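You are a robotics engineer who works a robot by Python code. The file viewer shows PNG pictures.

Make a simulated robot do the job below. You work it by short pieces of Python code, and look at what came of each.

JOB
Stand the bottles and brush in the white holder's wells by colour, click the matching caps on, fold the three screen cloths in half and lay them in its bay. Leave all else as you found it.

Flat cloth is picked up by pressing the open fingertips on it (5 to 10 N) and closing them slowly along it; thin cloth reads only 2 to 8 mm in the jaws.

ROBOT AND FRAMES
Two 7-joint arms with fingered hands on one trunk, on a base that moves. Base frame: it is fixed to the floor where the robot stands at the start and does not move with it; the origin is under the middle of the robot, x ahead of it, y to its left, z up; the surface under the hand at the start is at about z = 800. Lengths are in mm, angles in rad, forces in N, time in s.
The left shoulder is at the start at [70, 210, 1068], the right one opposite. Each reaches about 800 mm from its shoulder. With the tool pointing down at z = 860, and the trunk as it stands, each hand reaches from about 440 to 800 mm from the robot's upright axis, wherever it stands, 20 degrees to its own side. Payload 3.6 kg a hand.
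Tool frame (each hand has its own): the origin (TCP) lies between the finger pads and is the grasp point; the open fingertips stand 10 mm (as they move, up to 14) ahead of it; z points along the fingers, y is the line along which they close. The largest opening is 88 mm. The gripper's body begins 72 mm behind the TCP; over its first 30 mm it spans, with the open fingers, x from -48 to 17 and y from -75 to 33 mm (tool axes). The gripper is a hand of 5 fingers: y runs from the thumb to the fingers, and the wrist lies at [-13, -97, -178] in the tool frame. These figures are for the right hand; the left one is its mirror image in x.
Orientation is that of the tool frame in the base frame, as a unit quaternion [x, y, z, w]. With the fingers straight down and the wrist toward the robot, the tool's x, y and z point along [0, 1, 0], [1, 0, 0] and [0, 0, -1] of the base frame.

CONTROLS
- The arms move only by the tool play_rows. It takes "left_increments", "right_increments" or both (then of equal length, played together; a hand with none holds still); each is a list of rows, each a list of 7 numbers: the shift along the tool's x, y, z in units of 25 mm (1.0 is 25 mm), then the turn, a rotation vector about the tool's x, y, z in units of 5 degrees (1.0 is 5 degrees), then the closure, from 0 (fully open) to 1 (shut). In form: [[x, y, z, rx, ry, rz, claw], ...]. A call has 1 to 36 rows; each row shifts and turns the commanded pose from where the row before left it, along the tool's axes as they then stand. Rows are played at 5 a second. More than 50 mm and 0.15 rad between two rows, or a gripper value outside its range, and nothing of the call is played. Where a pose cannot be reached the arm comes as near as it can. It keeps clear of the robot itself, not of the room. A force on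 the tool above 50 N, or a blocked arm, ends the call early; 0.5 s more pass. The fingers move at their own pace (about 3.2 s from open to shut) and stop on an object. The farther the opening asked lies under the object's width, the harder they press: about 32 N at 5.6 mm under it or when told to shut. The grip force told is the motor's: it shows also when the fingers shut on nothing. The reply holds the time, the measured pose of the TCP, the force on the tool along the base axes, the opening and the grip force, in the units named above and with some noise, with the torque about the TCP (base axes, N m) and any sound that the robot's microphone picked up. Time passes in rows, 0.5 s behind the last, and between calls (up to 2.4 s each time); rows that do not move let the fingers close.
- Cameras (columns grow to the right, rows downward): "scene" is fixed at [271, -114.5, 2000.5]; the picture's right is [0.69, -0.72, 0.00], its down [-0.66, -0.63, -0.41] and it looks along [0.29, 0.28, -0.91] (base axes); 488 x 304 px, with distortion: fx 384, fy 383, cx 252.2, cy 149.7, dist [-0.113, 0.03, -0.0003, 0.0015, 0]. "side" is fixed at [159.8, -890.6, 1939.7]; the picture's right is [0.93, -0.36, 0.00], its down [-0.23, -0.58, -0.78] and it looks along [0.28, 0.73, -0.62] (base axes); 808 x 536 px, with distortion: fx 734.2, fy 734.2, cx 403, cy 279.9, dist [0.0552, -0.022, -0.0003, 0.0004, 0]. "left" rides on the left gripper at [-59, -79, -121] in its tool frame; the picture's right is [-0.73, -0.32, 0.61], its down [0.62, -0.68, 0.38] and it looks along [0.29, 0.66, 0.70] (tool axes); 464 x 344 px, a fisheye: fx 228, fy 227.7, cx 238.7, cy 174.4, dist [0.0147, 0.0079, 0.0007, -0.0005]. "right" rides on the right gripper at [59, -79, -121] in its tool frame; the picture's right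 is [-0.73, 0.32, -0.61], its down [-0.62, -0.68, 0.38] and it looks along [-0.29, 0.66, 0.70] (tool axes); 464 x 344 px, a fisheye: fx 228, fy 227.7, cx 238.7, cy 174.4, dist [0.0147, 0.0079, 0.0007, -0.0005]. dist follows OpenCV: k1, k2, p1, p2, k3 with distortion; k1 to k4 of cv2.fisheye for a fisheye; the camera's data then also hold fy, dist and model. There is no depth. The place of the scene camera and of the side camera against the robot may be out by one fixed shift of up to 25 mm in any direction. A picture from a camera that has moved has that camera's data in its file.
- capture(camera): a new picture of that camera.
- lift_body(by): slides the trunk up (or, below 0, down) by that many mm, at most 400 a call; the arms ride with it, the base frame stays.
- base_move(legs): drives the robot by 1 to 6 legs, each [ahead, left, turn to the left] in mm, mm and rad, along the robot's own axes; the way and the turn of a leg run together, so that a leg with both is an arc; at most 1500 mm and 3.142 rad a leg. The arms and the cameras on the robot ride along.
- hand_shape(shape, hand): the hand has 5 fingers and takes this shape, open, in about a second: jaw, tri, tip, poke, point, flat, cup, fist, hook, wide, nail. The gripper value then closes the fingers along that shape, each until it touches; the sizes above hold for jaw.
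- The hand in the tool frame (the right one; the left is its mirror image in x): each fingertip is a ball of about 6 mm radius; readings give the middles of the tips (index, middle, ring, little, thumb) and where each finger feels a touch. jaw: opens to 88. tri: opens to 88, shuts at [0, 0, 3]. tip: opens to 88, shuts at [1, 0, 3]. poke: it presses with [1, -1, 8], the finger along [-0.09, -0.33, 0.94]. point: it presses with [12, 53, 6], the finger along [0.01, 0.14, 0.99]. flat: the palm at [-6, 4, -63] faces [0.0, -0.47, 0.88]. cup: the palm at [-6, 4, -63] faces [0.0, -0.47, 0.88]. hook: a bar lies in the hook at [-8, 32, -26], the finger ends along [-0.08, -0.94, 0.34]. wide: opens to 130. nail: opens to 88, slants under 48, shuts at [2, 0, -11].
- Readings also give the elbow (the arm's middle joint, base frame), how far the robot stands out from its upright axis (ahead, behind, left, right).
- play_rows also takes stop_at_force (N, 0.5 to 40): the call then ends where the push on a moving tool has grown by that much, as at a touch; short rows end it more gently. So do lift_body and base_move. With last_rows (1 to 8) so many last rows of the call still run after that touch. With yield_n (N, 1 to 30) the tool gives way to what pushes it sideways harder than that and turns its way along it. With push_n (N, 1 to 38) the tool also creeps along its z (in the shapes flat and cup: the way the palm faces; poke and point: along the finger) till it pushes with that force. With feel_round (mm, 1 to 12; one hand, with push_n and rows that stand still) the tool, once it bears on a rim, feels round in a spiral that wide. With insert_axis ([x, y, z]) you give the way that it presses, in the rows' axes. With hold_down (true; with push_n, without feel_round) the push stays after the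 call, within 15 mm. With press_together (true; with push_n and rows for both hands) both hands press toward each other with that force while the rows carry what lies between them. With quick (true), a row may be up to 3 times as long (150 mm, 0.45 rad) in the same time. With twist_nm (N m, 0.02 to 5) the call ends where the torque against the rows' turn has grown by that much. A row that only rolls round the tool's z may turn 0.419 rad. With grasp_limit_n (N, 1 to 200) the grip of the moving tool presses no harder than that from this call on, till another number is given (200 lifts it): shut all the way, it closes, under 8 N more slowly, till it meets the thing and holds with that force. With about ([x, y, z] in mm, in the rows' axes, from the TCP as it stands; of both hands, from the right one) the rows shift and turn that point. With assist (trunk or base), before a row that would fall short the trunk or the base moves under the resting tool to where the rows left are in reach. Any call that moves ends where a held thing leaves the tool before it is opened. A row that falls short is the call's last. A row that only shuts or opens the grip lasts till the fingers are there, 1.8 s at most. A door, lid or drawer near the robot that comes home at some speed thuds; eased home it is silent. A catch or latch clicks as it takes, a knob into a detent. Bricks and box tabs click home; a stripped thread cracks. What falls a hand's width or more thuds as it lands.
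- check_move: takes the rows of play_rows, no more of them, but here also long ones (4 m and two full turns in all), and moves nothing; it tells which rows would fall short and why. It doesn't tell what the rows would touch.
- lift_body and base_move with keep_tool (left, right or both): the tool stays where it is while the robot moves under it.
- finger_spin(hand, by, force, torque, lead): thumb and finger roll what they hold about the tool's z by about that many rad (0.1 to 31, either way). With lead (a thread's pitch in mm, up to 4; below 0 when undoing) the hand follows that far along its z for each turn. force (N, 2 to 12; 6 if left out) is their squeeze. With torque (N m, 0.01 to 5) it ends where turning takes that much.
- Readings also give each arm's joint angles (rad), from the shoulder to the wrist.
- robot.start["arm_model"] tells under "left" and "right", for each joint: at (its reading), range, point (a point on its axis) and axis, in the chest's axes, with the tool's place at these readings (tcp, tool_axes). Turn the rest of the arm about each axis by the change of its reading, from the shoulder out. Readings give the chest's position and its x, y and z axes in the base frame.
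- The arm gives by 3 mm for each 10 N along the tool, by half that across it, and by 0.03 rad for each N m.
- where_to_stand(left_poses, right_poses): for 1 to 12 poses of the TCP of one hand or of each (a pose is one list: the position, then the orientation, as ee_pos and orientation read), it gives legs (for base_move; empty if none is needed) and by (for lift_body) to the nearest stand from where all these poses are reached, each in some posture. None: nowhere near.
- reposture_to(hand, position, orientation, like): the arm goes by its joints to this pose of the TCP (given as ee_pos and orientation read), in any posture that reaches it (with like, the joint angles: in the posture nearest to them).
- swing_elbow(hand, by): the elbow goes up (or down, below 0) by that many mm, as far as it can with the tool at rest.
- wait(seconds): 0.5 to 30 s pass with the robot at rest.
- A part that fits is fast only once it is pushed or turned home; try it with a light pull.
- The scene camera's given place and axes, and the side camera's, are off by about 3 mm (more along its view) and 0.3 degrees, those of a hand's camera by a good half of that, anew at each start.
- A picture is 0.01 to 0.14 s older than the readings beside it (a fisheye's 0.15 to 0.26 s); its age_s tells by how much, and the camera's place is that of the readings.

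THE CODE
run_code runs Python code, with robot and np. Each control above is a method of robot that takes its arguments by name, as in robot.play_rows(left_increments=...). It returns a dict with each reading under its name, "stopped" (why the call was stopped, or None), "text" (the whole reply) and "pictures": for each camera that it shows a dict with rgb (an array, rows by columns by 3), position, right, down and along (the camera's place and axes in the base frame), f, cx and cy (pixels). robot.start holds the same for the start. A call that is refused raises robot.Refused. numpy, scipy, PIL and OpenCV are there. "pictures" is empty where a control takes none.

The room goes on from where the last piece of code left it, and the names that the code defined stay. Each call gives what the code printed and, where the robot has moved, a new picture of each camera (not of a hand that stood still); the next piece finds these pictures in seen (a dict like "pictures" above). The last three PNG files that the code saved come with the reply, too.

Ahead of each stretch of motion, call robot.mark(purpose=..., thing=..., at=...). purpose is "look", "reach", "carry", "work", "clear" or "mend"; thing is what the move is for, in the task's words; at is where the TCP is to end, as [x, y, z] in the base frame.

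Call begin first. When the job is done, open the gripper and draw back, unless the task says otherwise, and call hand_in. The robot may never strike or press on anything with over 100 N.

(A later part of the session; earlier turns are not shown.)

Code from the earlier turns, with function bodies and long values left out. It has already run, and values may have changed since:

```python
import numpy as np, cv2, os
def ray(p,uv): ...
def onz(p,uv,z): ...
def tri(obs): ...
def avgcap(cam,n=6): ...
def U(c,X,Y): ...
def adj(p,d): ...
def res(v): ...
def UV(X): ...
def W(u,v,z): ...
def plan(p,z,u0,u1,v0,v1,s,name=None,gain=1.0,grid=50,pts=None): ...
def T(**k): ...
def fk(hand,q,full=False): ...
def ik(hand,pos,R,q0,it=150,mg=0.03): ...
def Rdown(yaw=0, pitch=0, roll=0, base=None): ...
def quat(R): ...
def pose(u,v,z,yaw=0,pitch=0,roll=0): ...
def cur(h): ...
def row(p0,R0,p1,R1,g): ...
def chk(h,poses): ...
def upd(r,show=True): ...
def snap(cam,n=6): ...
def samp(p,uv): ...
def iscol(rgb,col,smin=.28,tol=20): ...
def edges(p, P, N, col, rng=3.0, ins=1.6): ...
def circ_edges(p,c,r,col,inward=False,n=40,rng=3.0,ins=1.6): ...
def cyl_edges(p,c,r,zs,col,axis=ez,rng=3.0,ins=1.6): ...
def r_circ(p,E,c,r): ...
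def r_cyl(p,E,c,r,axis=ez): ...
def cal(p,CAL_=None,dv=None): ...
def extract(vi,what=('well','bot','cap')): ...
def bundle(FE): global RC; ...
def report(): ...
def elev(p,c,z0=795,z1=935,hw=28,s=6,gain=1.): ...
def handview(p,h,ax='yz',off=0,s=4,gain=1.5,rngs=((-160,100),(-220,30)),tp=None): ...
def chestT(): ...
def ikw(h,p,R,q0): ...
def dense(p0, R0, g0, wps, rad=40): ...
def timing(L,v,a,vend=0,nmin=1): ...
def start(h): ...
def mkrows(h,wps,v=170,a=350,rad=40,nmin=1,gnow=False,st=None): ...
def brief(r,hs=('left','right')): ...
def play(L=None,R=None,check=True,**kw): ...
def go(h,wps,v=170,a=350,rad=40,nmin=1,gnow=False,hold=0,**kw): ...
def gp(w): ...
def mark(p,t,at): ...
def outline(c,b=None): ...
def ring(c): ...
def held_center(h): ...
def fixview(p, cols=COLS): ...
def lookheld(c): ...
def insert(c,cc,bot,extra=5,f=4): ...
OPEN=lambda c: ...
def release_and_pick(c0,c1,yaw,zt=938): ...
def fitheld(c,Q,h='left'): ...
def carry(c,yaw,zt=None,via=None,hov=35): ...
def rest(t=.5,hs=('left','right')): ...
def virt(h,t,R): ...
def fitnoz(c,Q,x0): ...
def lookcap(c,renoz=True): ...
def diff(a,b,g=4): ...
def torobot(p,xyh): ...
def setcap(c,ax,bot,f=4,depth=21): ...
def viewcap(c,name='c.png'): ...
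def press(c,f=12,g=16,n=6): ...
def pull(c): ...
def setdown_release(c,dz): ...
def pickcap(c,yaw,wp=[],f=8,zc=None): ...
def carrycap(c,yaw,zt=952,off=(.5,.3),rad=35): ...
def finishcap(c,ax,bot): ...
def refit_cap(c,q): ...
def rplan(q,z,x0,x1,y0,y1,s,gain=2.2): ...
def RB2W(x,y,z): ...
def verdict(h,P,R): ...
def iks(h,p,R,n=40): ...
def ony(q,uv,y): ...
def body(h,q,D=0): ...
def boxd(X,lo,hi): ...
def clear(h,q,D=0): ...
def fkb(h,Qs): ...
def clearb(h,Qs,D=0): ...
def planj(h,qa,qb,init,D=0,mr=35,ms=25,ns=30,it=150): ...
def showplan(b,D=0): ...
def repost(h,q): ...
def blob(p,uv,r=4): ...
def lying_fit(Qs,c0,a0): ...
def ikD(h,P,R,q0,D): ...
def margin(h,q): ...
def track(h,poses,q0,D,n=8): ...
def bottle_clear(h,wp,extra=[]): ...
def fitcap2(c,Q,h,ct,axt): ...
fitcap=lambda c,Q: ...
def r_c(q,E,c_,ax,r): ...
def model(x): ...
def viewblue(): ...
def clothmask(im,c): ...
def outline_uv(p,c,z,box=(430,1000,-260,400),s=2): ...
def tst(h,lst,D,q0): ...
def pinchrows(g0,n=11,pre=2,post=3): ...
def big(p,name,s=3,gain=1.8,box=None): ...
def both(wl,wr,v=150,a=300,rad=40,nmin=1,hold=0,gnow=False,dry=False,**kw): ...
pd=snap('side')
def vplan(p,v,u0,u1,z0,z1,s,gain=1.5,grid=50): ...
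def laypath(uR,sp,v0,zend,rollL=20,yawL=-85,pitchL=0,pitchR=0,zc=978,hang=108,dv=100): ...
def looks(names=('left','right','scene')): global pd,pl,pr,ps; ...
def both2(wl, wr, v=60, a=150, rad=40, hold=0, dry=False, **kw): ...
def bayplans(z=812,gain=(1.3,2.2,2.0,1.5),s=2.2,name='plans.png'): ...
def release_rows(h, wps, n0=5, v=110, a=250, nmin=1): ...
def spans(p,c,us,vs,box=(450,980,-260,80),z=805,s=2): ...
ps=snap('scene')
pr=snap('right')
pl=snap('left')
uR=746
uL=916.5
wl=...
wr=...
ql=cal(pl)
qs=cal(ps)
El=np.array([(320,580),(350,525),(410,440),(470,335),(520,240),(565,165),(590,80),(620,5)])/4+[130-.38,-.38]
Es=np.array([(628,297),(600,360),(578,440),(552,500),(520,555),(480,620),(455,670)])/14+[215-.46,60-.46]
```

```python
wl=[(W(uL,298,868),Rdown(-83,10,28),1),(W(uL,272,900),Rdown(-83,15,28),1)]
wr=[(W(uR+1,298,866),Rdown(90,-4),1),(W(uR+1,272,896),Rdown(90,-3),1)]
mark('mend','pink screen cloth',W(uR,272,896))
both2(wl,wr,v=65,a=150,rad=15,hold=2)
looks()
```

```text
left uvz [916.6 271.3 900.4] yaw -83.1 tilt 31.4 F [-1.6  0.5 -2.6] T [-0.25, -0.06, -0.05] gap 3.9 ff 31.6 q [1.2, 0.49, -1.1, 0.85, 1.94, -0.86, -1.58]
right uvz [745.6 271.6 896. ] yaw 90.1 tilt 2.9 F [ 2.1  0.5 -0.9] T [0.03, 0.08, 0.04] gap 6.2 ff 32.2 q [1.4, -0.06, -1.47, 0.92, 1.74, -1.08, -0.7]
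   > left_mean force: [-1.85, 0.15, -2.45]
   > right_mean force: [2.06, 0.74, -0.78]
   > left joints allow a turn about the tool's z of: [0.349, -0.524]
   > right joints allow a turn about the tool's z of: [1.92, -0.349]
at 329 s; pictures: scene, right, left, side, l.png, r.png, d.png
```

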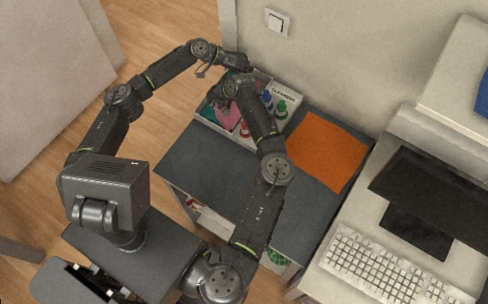

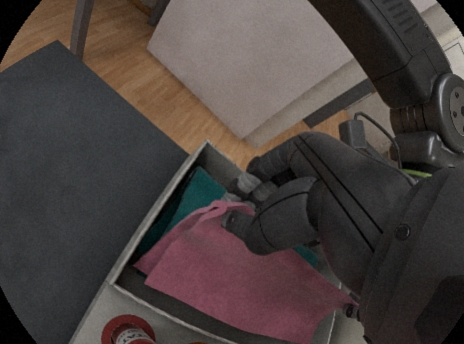

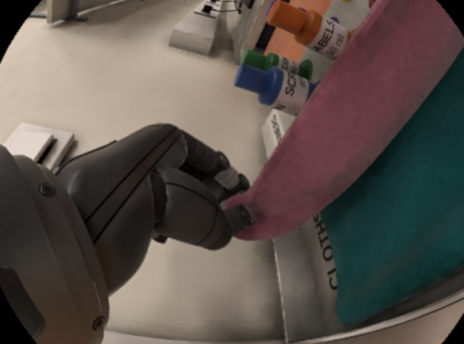

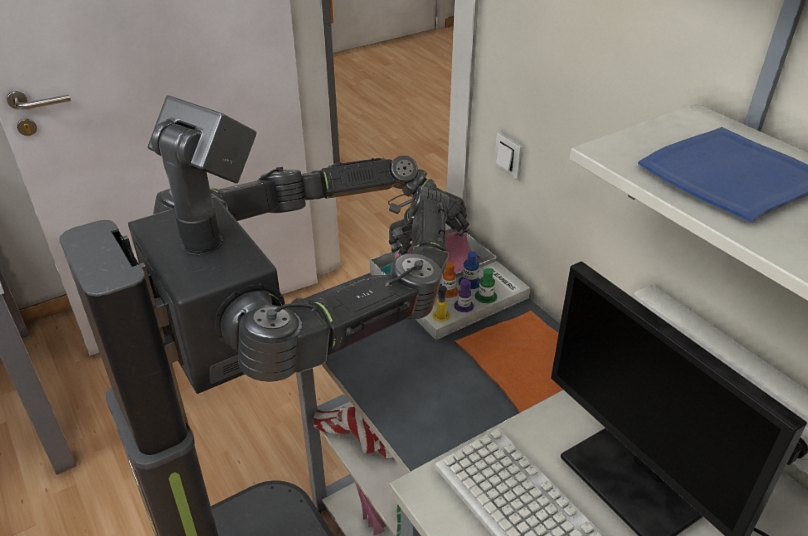

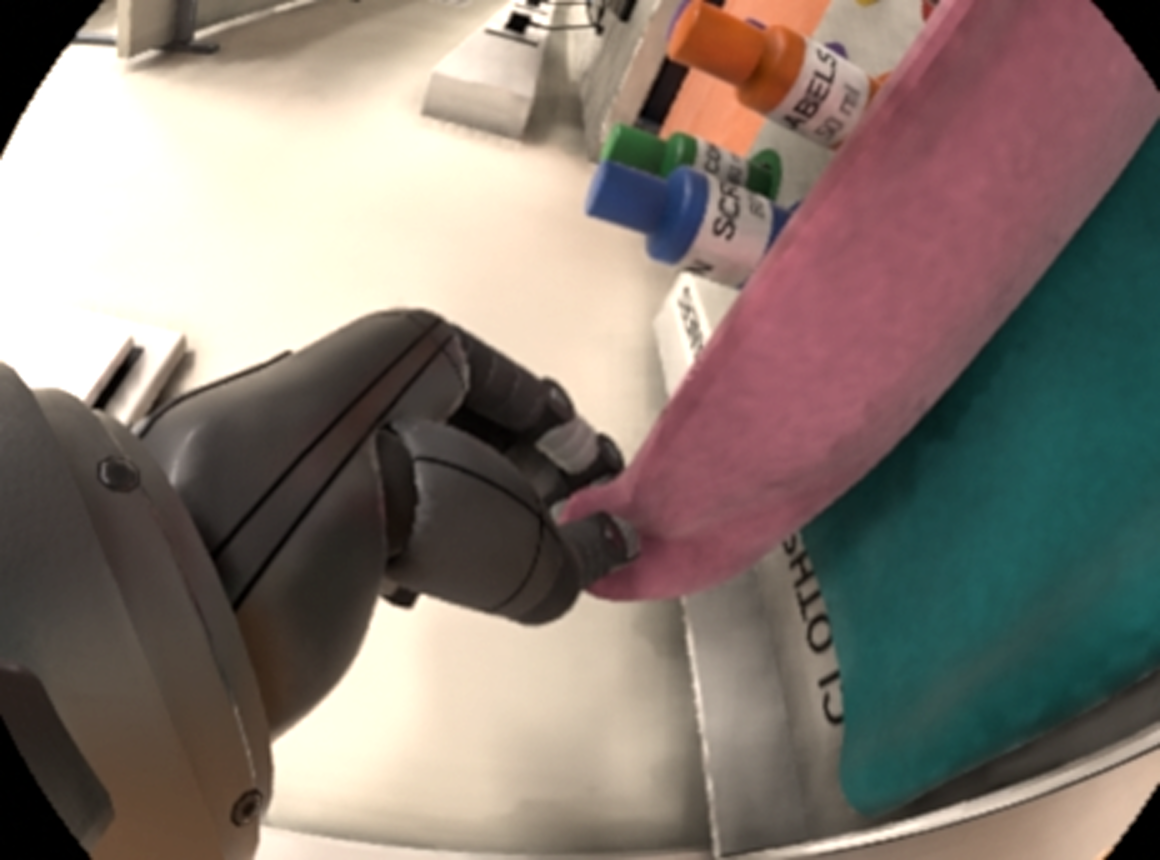

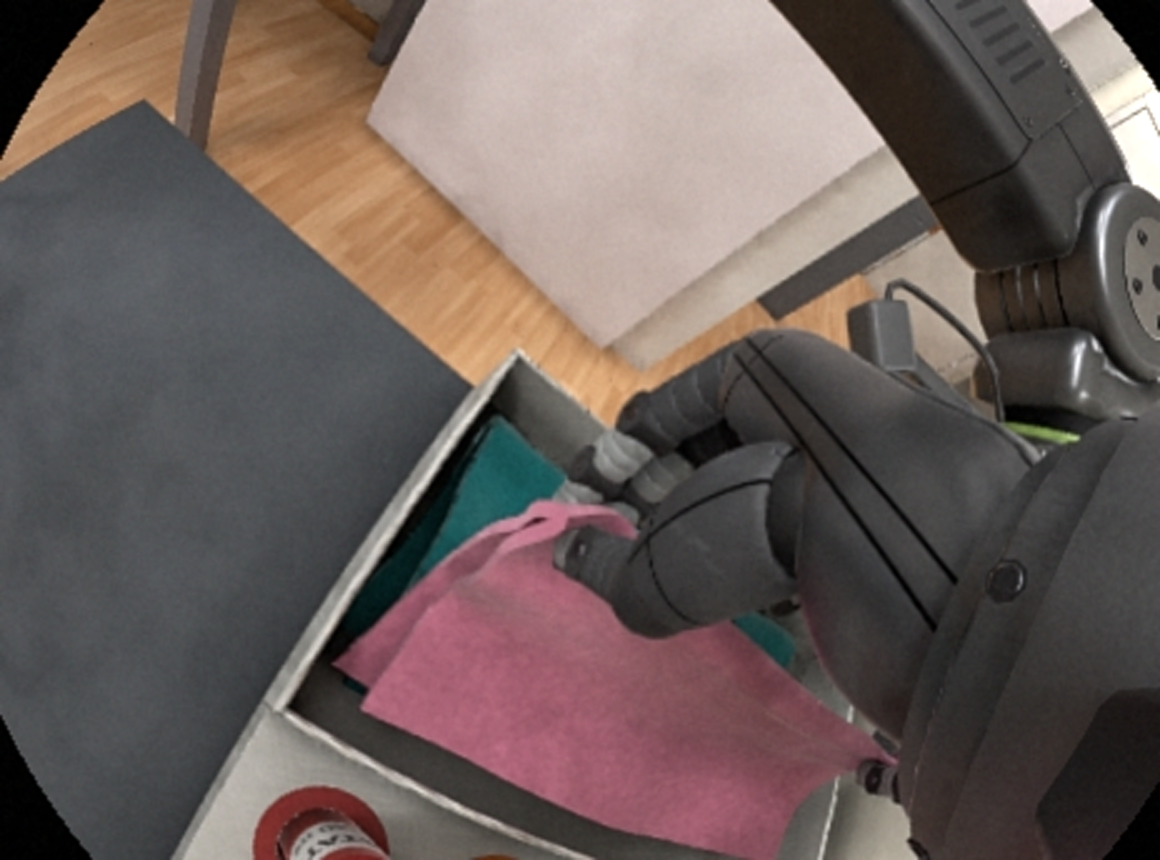

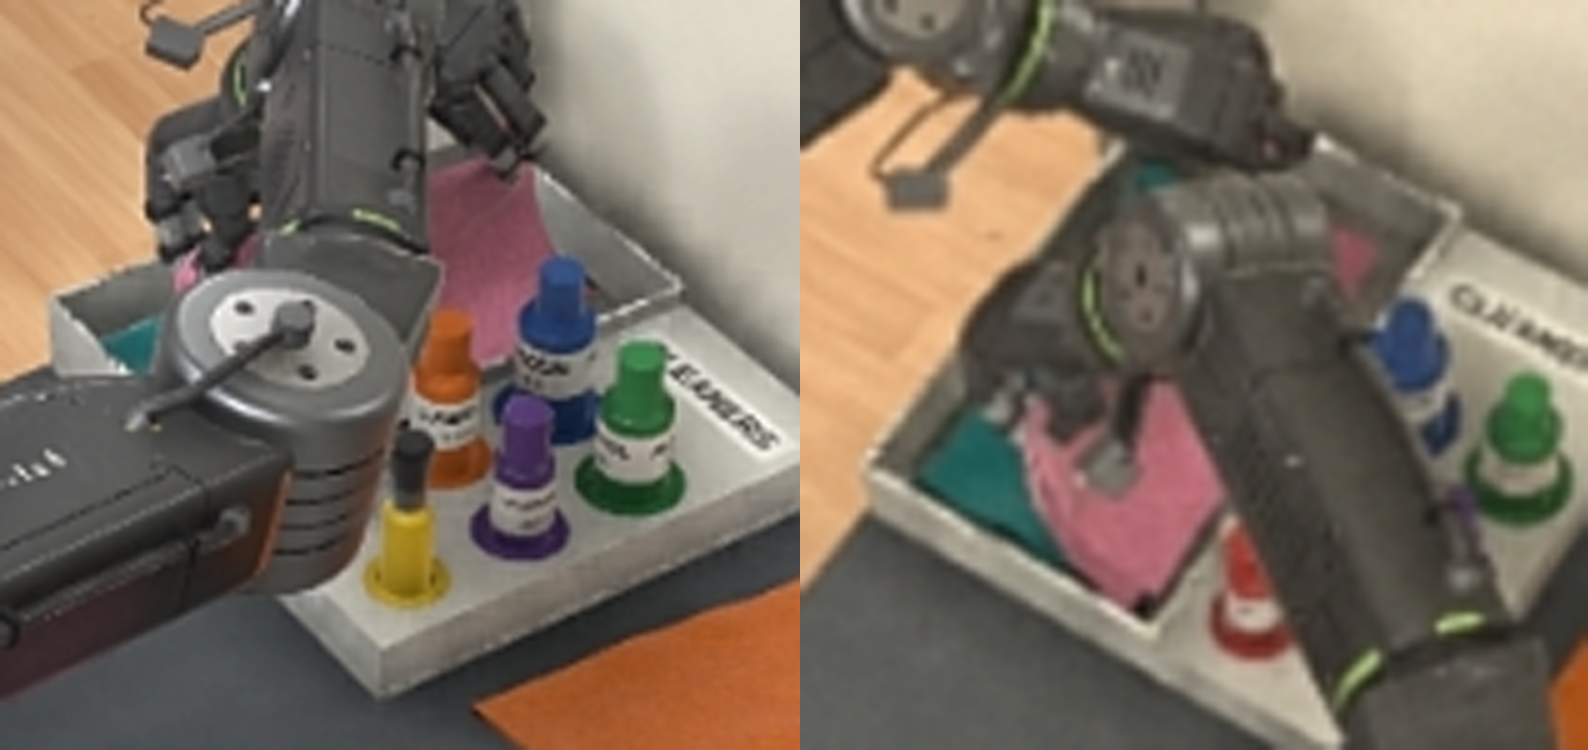

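```python
ql=cal(pl);qs=cal(ps);qr=cal(pr);qd=cal(pd)
print(UV(ql['position']))
for k in[(730,578),(765,556),(800,528),(870,465),(950,385),(1050,260)]: print(k,UV(onz(ql,np.array(k)/2.5-.3,815)[0]),UV(onz(ql,np.array(k)/2.5-.3,830)[0]))
big(ps,'s.png',14,1.4,(215,60,285,140));big(pd,'d.png',16,1.6,(430,215,505,285));big(pr,'r.png',6,2.2,(200,220,400,344));
```

```text
[799.3 353.3 954.6]
(730, 578) [979.8 237.5 815. ] [960.4 250.  830. ]
(765, 556) [954.  241.5 815. ] [937.3 253.5 830. ]
(800, 528) [930.7 243.1 815. ] [916.6 255.  830. ]
(870, 465) [890.4 244.7 815. ] [880.6 256.4 830. ]
(950, 385) [850.7 245.7 815. ] [845.2 257.2 830. ]
(1050, 260) [802.5 243.7 815. ] [802.2 255.5 830. ]
at 329 s; pictures: s.png, d.png, r.png
```

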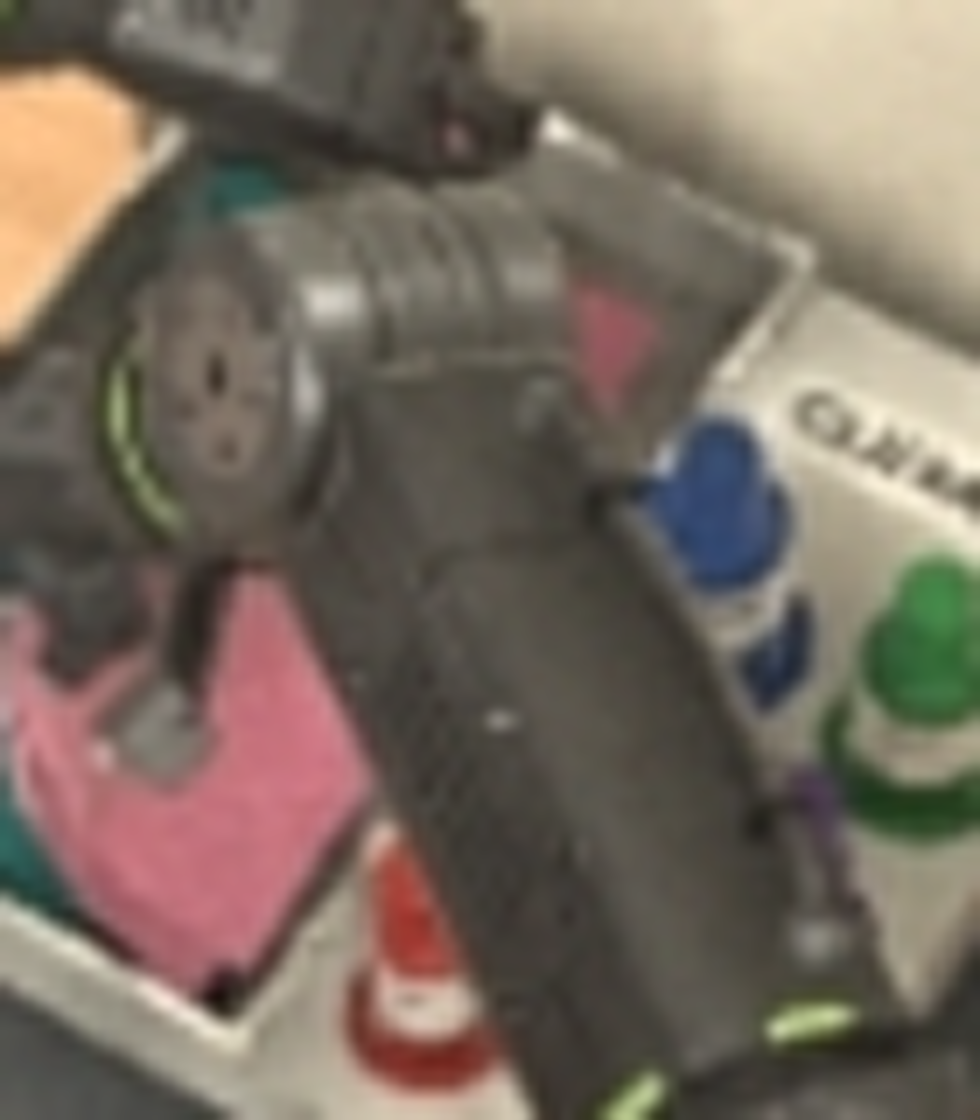

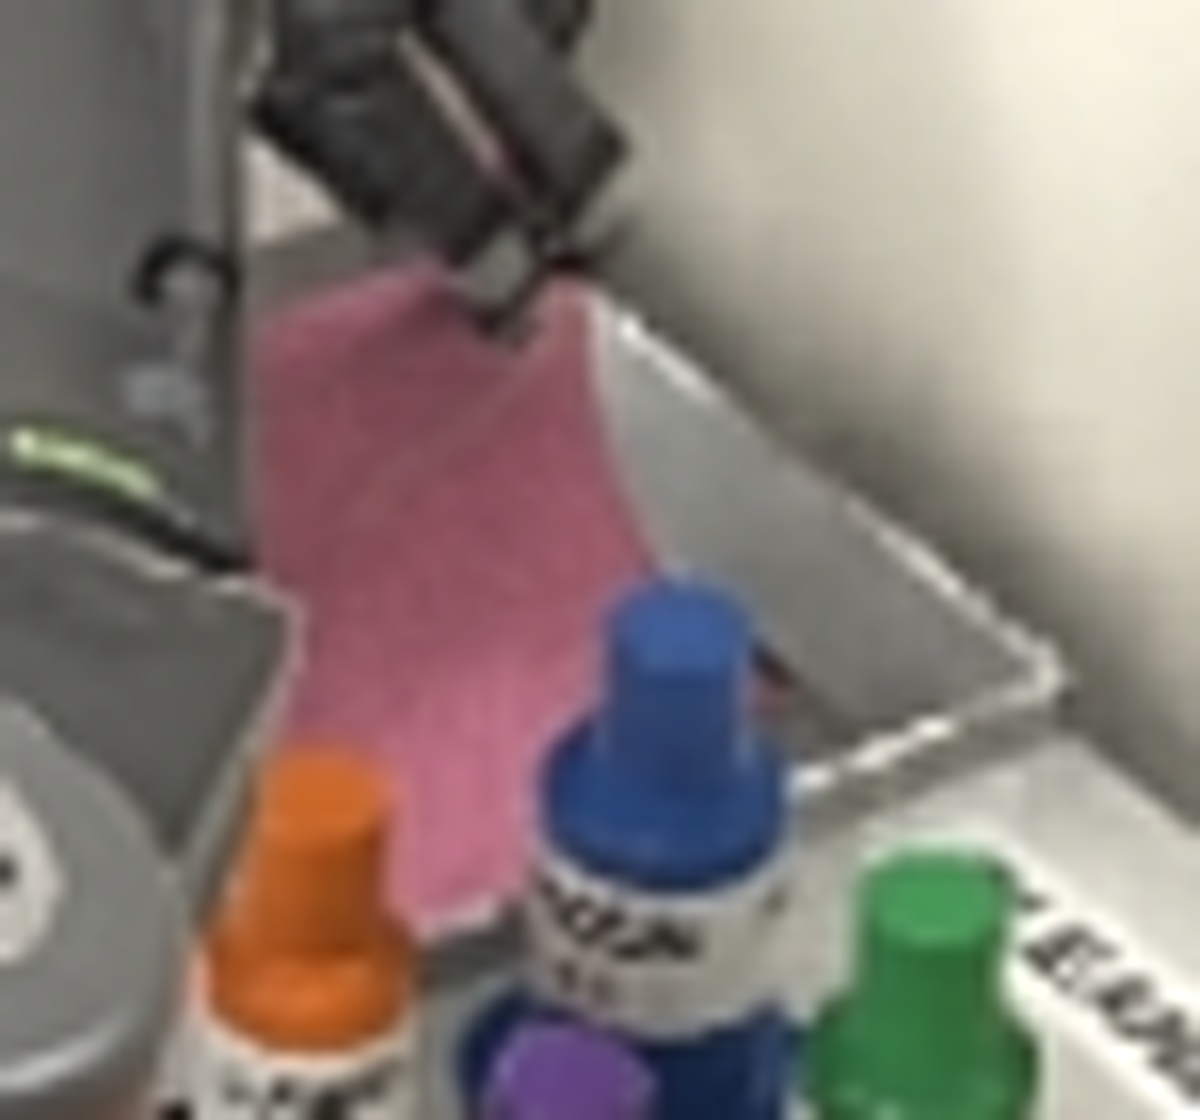

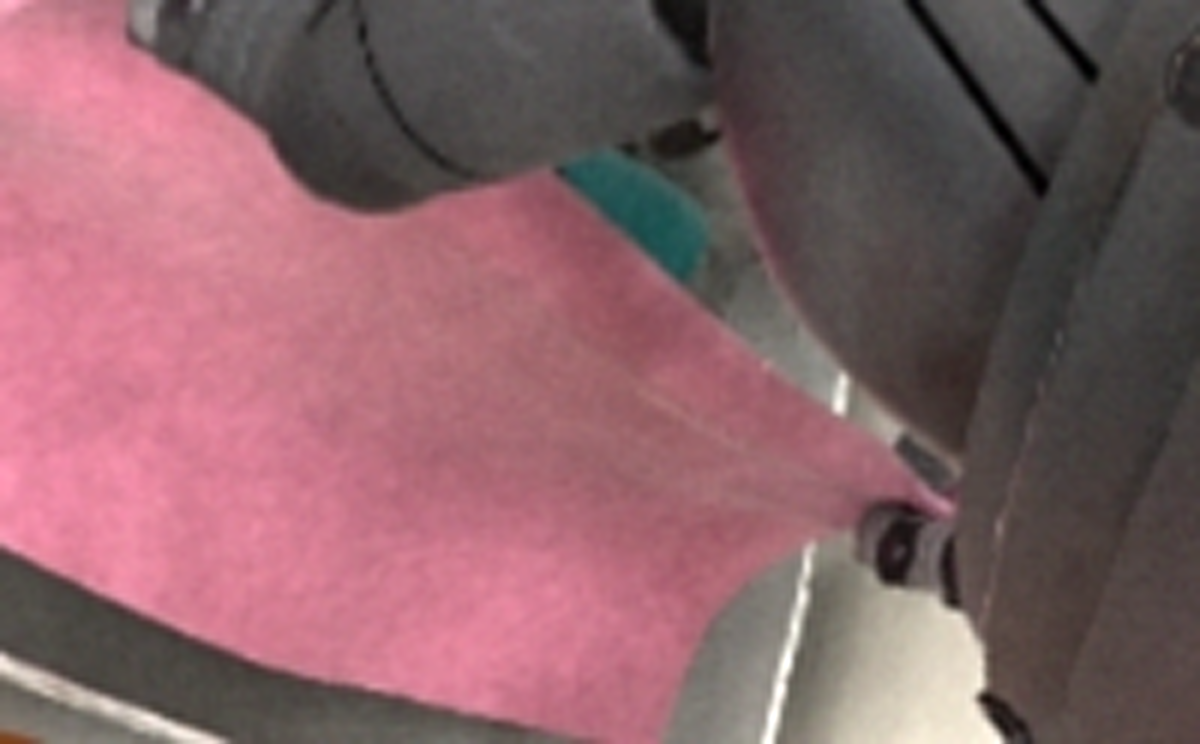

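```python
X,e=tri([(qs,np.array([662/14+215-.46,328/14+60-.46])),(qd,np.array([792/16+430-.47,692/16+215-.47]))]);print(UV(X),e.round(2))
for z in(812,822,832):print(z,UV(onz(qs,np.array([662/14+215-.46,328/14+60-.46]),z)[0]),UV(onz(qd,np.array([792/16+430-.47,692/16+215-.47]),z)[0]),[UV(onz(qr,np.array(k)/6+[200-.42,220-.42],z)[0]).round().tolist() for k in[(0,548),(260,665),(560,738),(670,738)]])
bayplans(z=820,s=2.0,gain=(1.3,2,1.8,1.4))
```

```text
[937.3 214.1 843.7] [ 0.3 -0.3 -0.3  0.1]
812 [954.3 225.  812. ] [965.5 246.7 812. ] [[798.0, 213.0, 812.0], [857.0, 212.0, 812.0], [946.0, 219.0, 812.0], [987.0, 227.0, 812.0]]
822 [948.4 221.7 822. ] [956.9 236.4 822. ] [[792.0, 212.0, 822.0], [849.0, 212.0, 822.0], [934.0, 218.0, 822.0], [973.0, 226.0, 822.0]]
832 [942.5 218.3 832. ] [948.2 226.2 832. ] [[787.0, 211.0, 832.0], [841.0, 211.0, 832.0], [921.0, 217.0, 832.0], [958.0, 224.0, 832.0]]
at 329 s; pictures: plans.png
```

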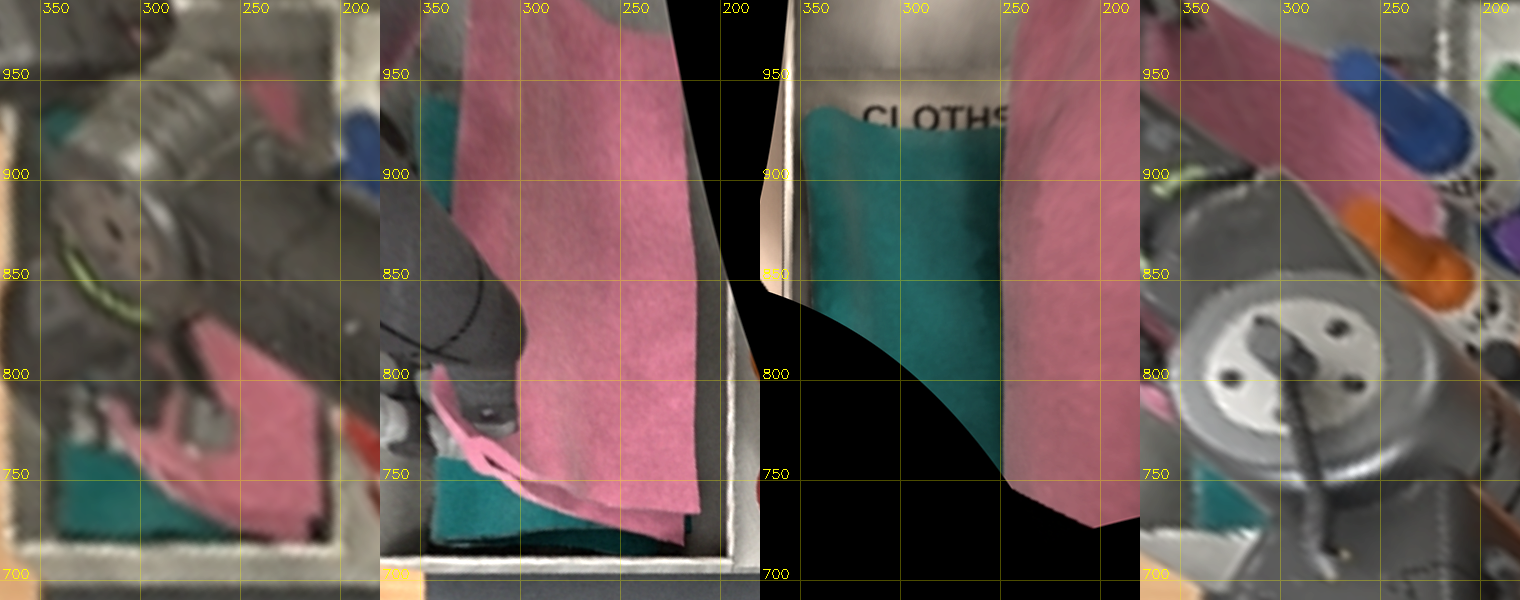

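```python
wl=[(W(uL,255,940),Rdown(-83,15,27),1),(W(uL,228,956),Rdown(-83,15,26),1),(W(uL,208,948),Rdown(-83,15,26),1)]
wr=[(W(uR+1,255,934),Rdown(90,-2),1),(W(uR+1,230,948),Rdown(90,0),1),(W(uR+1,216,940),Rdown(90,0),1)]
print(bottle_clear('left',wl).min(),bottle_clear('right',wr).min())
mark('mend','pink screen cloth',W(uR,216,940))
both2(wl,wr,v=65,a=150,rad=20,hold=2)
looks()
```

```text
49.0 28.0
left uvz [916.6 207.7 947.9] yaw -82.7 tilt 30.0 F [-1.1  0.4 -1.8] T [-0.15, 0.0, -0.05] gap 3.9 ff 31.9 q [1.3, 0.41, -1.13, 0.91, 1.84, -0.85, -1.35]
right uvz [746.1 213.3 940.3] yaw 89.8 tilt 0.4 F [ 1.5  0.6 -1. ] T [0.02, 0.04, 0.01] gap 6.2 ff 32.2 q [1.44, 0.17, -1.42, 1.19, 1.78, -1.1, -0.65]
   > left_mean force: [-1.01, 0.38, -2.02]
   > right_mean force: [1.18, 0.64, -0.6]
   > left joints allow a turn about the tool's z of: [0.349, -0.349]
   > right joints allow a turn about the tool's z of: [2.269, -0.524]
at 333 s; pictures: scene, right, left, side, l.png, r.png, d.png
```

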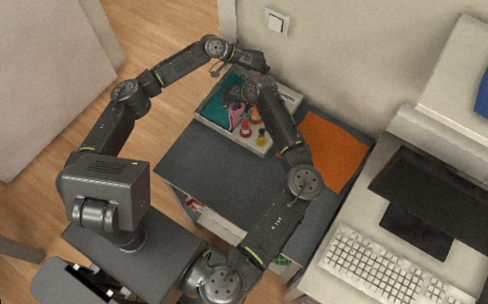

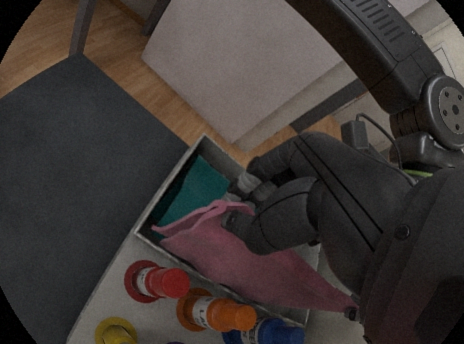

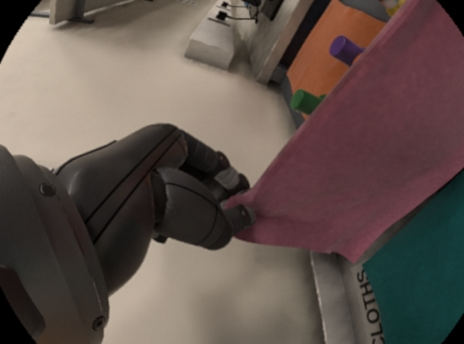

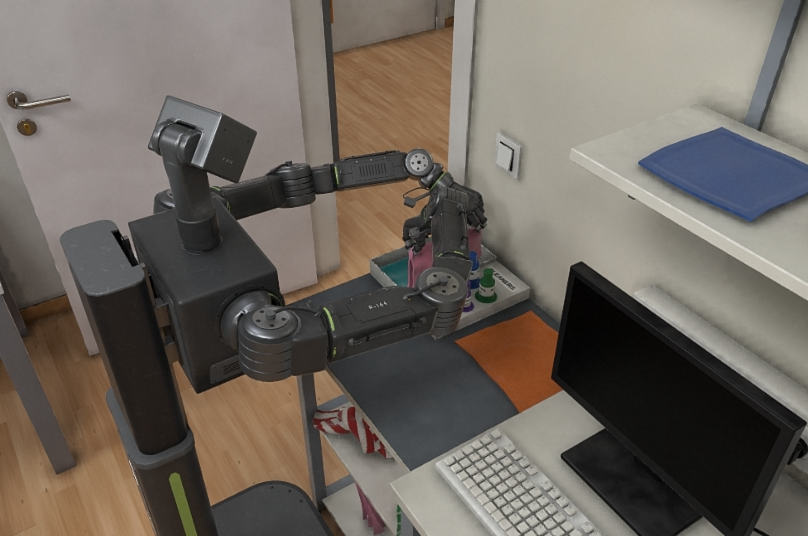

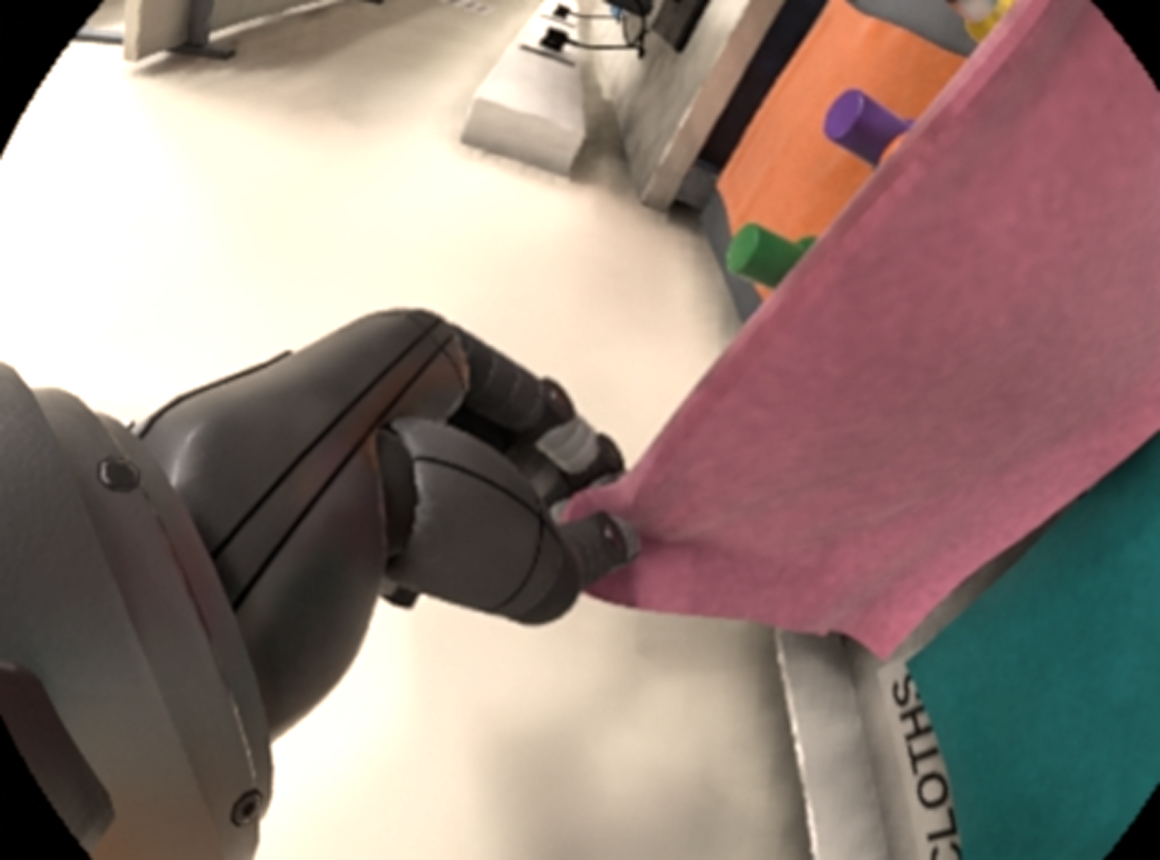

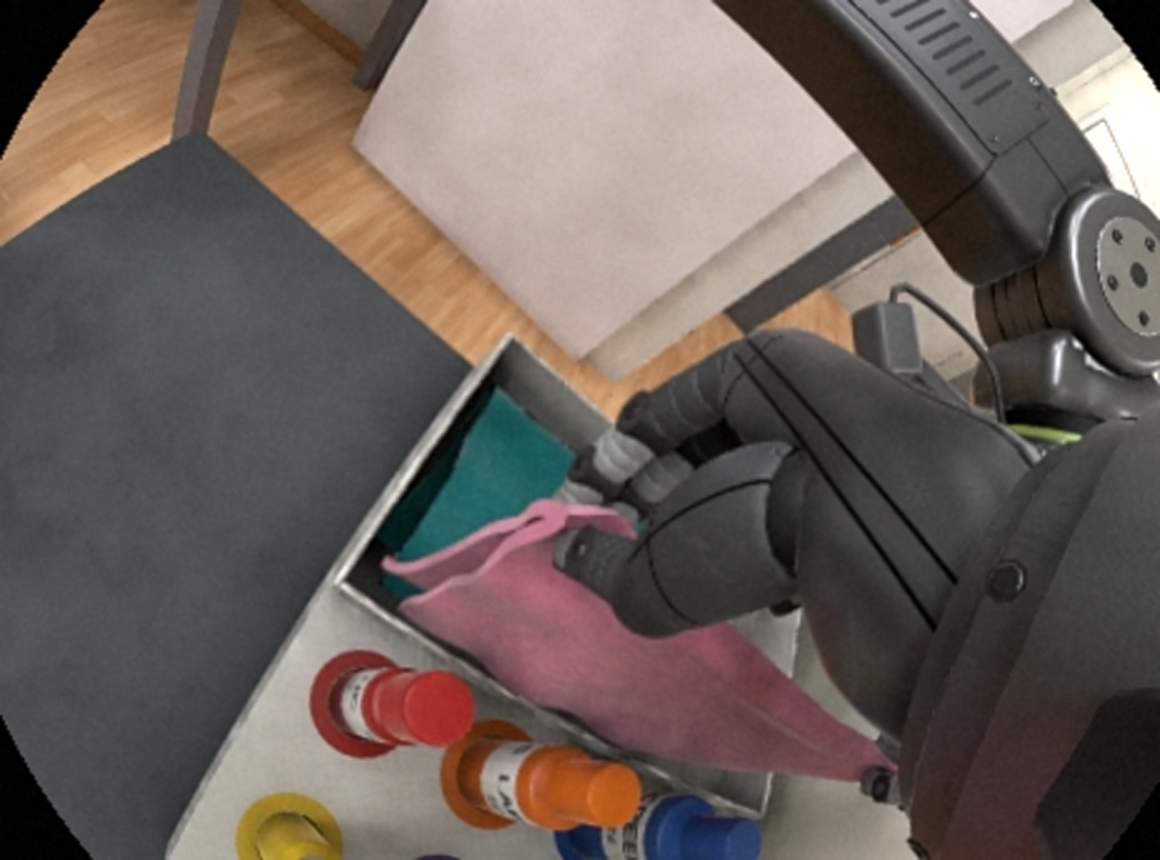

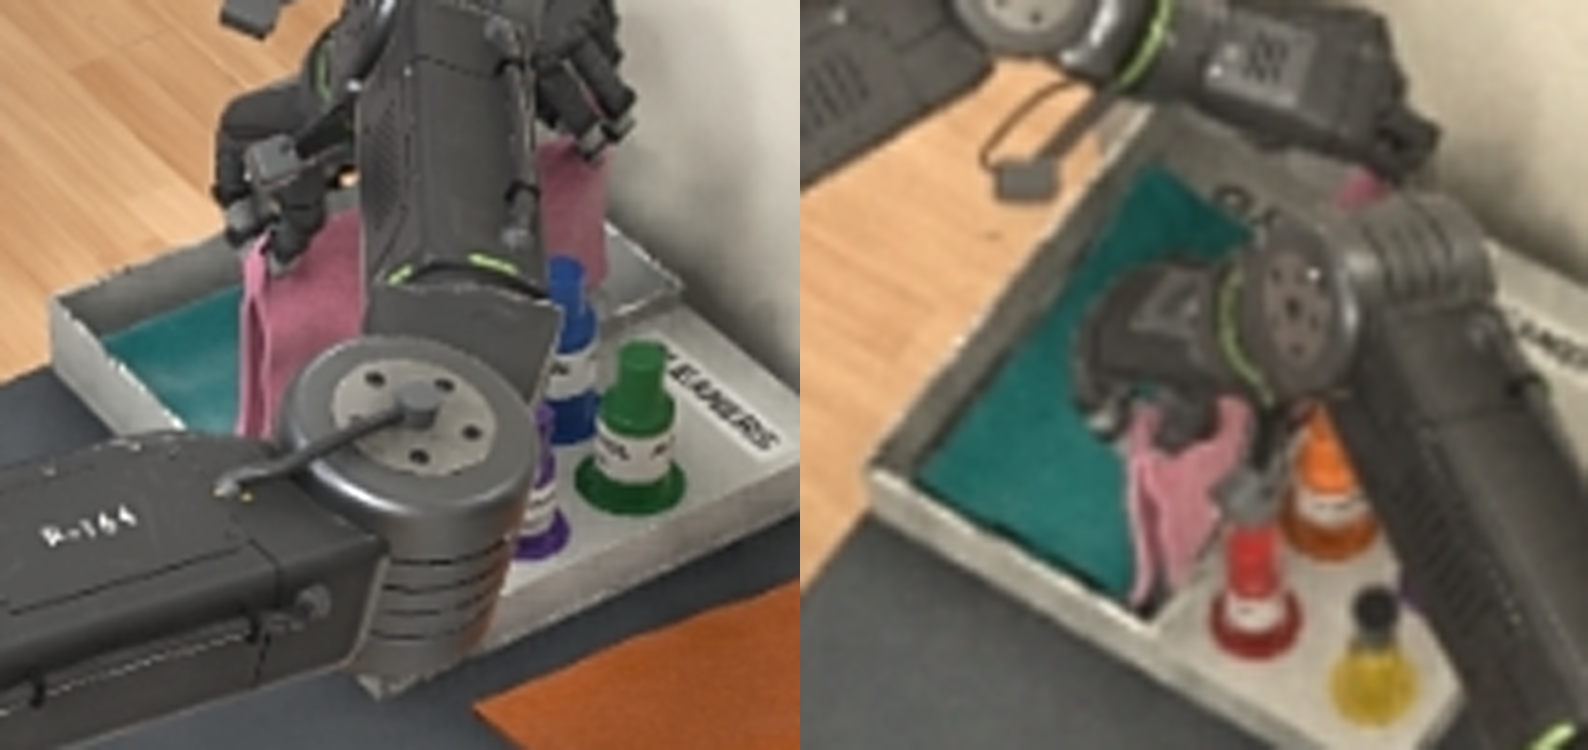

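```python
ql=cal(pl);qs=cal(ps);qr=cal(pr);qd=cal(pd)
for z in(820,830,840,850):
    print(z,[UV(onz(ql,np.array(k)/2.5-.3,z)[0]).round().tolist() for k in[(885,660),(826,637),(960,585),(1060,512),(1150,440)]],'dist',np.linalg.norm(onz(ql,np.array((885,660))/2.5-.3,z)[0]-cur('left')[0]).round())
for a_,b_ in(((383,560),(1138,600)),((399,605),(1175,592))):
    X,e=tri([(qr,np.array(a_)/2.5-.3),(qs,np.array([(b_[0]-800)/7.5+185-.43,b_[1]/7.5+50-.43]))]);print(UV(X),e.round(1))
X,e=tri([(ql,np.array((826,637))/2.5-.3),(qd,np.array([607/5+360-.4,280/5+200-.4]))]);print(UV(X),e.round(1))
big(pl,'l.png',9,2.0,(290,205,420,300));big(pd,'d.png',16,1.6,(440,215,515,285));
```

```text
820 [[940.0, 226.0, 820.0], [968.0, 202.0, 820.0], [897.0, 216.0, 820.0], [852.0, 217.0, 820.0], [814.0, 218.0, 820.0]] dist 131.0
830 [[933.0, 229.0, 830.0], [959.0, 207.0, 830.0], [892.0, 220.0, 830.0], [849.0, 221.0, 830.0], [813.0, 222.0, 830.0]] dist 121.0
840 [[925.0, 233.0, 840.0], [950.0, 212.0, 840.0], [887.0, 224.0, 840.0], [846.0, 225.0, 840.0], [813.0, 226.0, 840.0]] dist 111.0
850 [[918.0, 236.0, 850.0], [941.0, 217.0, 850.0], [882.0, 228.0, 850.0], [843.0, 229.0, 850.0], [812.0, 230.0, 850.0]] dist 102.0
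[716.8 212.1 846.2] [-0.3  0.3 -1.1 -1.1]
[735.8 206.3 827.2] [-0.3  0.4 -1.3 -0.8]
[944.1 215.1 846.6] [-0.1  0.  -0.2  0.3]
at 333 s; pictures: l.png, d.png
```

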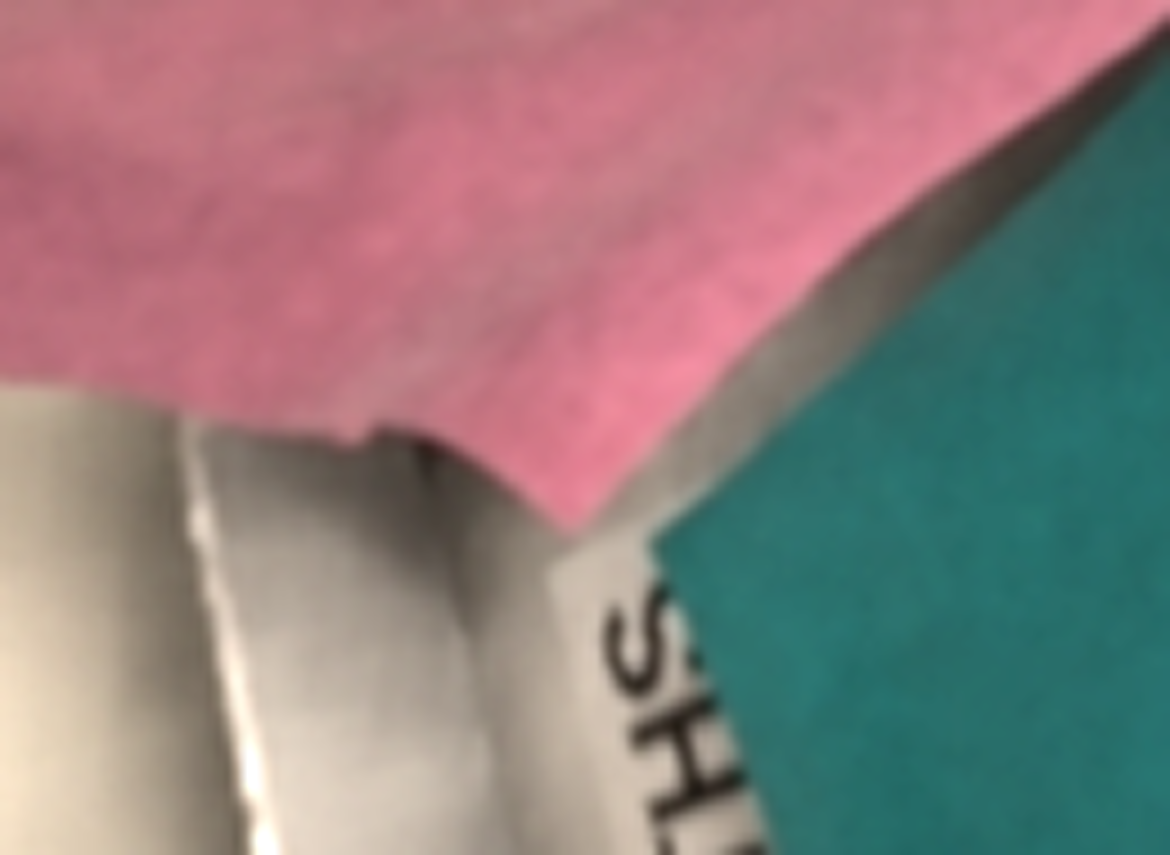

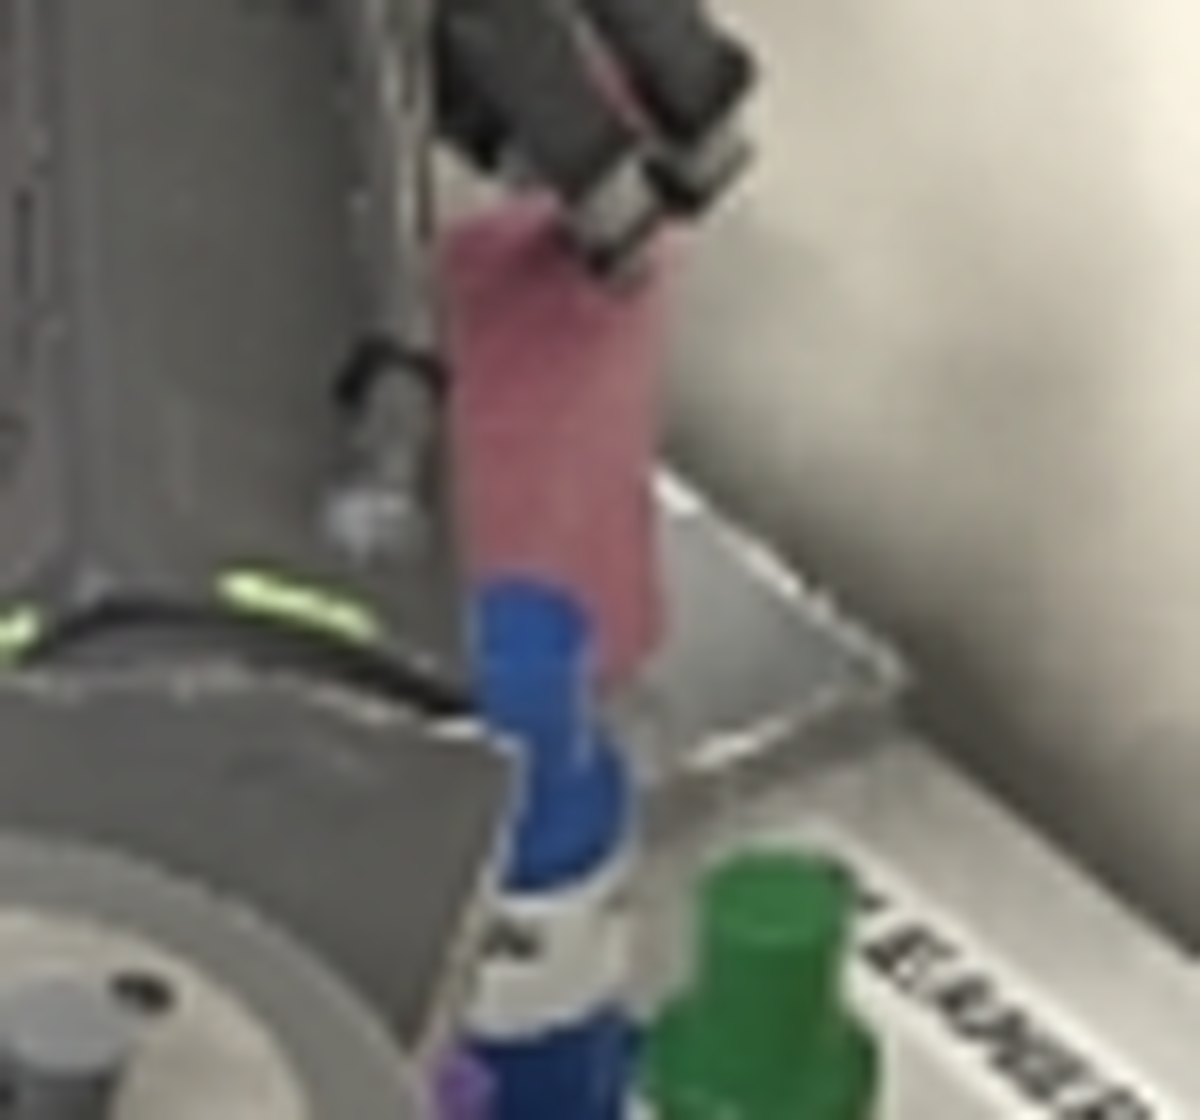

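```python
uR=746;uL=916
wl=[(W(uL,199,938),Rdown(-83,18,27),1),(W(uL,202,931),Rdown(-83,19,28),1),(W(uL,226,927),Rdown(-83,19,28),1),(W(uL,256,918),Rdown(-83,18,29),1),(W(uL,284,898),Rdown(-83,15,29),1),(W(uL,306,870),Rdown(-83,10,29),1),(W(uL,315,838),Rdown(-83,4,29),1)]
wr=[(W(uR,212,933),Rdown(90),1),(W(uR,214,927),Rdown(90),1),(W(uR,233,921),Rdown(90,-1),1),(W(uR,259,912),Rdown(90,-2),1),(W(uR,285,893),Rdown(90,-4),1),(W(uR,306,867),Rdown(90,-5),1),(W(uR,315,837),Rdown(90,-4),1)]
print(bottle_clear('left',wl).min(),bottle_clear('right',wr).min())
mark('mend','pink screen cloth',W(uR,315,837))
both2(wl,wr,v=55,a=120,rad=6,hold=2)
looks();bayplans(z=820,s=2.0,gain=(1.3,2,1.8,1.4));big(pl,'l.png',2.5,1.6);
```

```text
38.0 17.0
left uvz [916.2 315.3 838.4] yaw -82.9 tilt 29.2 F [-1.3 -0.3 -1. ] T [-0.08, 0.02, 0.01] gap 3.8 ff 32.0 q [1.17, 0.46, -1.12, 0.71, 1.83, -0.88, -1.7]
right uvz [745.8 314.6 836.5] yaw 90.2 tilt 4.1 F [ 2.2 -0.   0.3] T [0.03, 0.1, 0.03] gap 3.9 ff 31.9 q [1.31, -0.34, -1.47, 0.47, 1.74, -1.05, -0.91]
   > left_mean force: [-0.91, -0.34, -1.35]
   > right_mean force: [1.39, 0.46, 0.08]
   > left joints allow a turn about the tool's z of: [0.175, -0.524]
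   > right joints allow a turn about the tool's z of: [1.571, 0.0]
at 339 s; pictures: scene, right, left, side, d.png, plans.png, l.png
```

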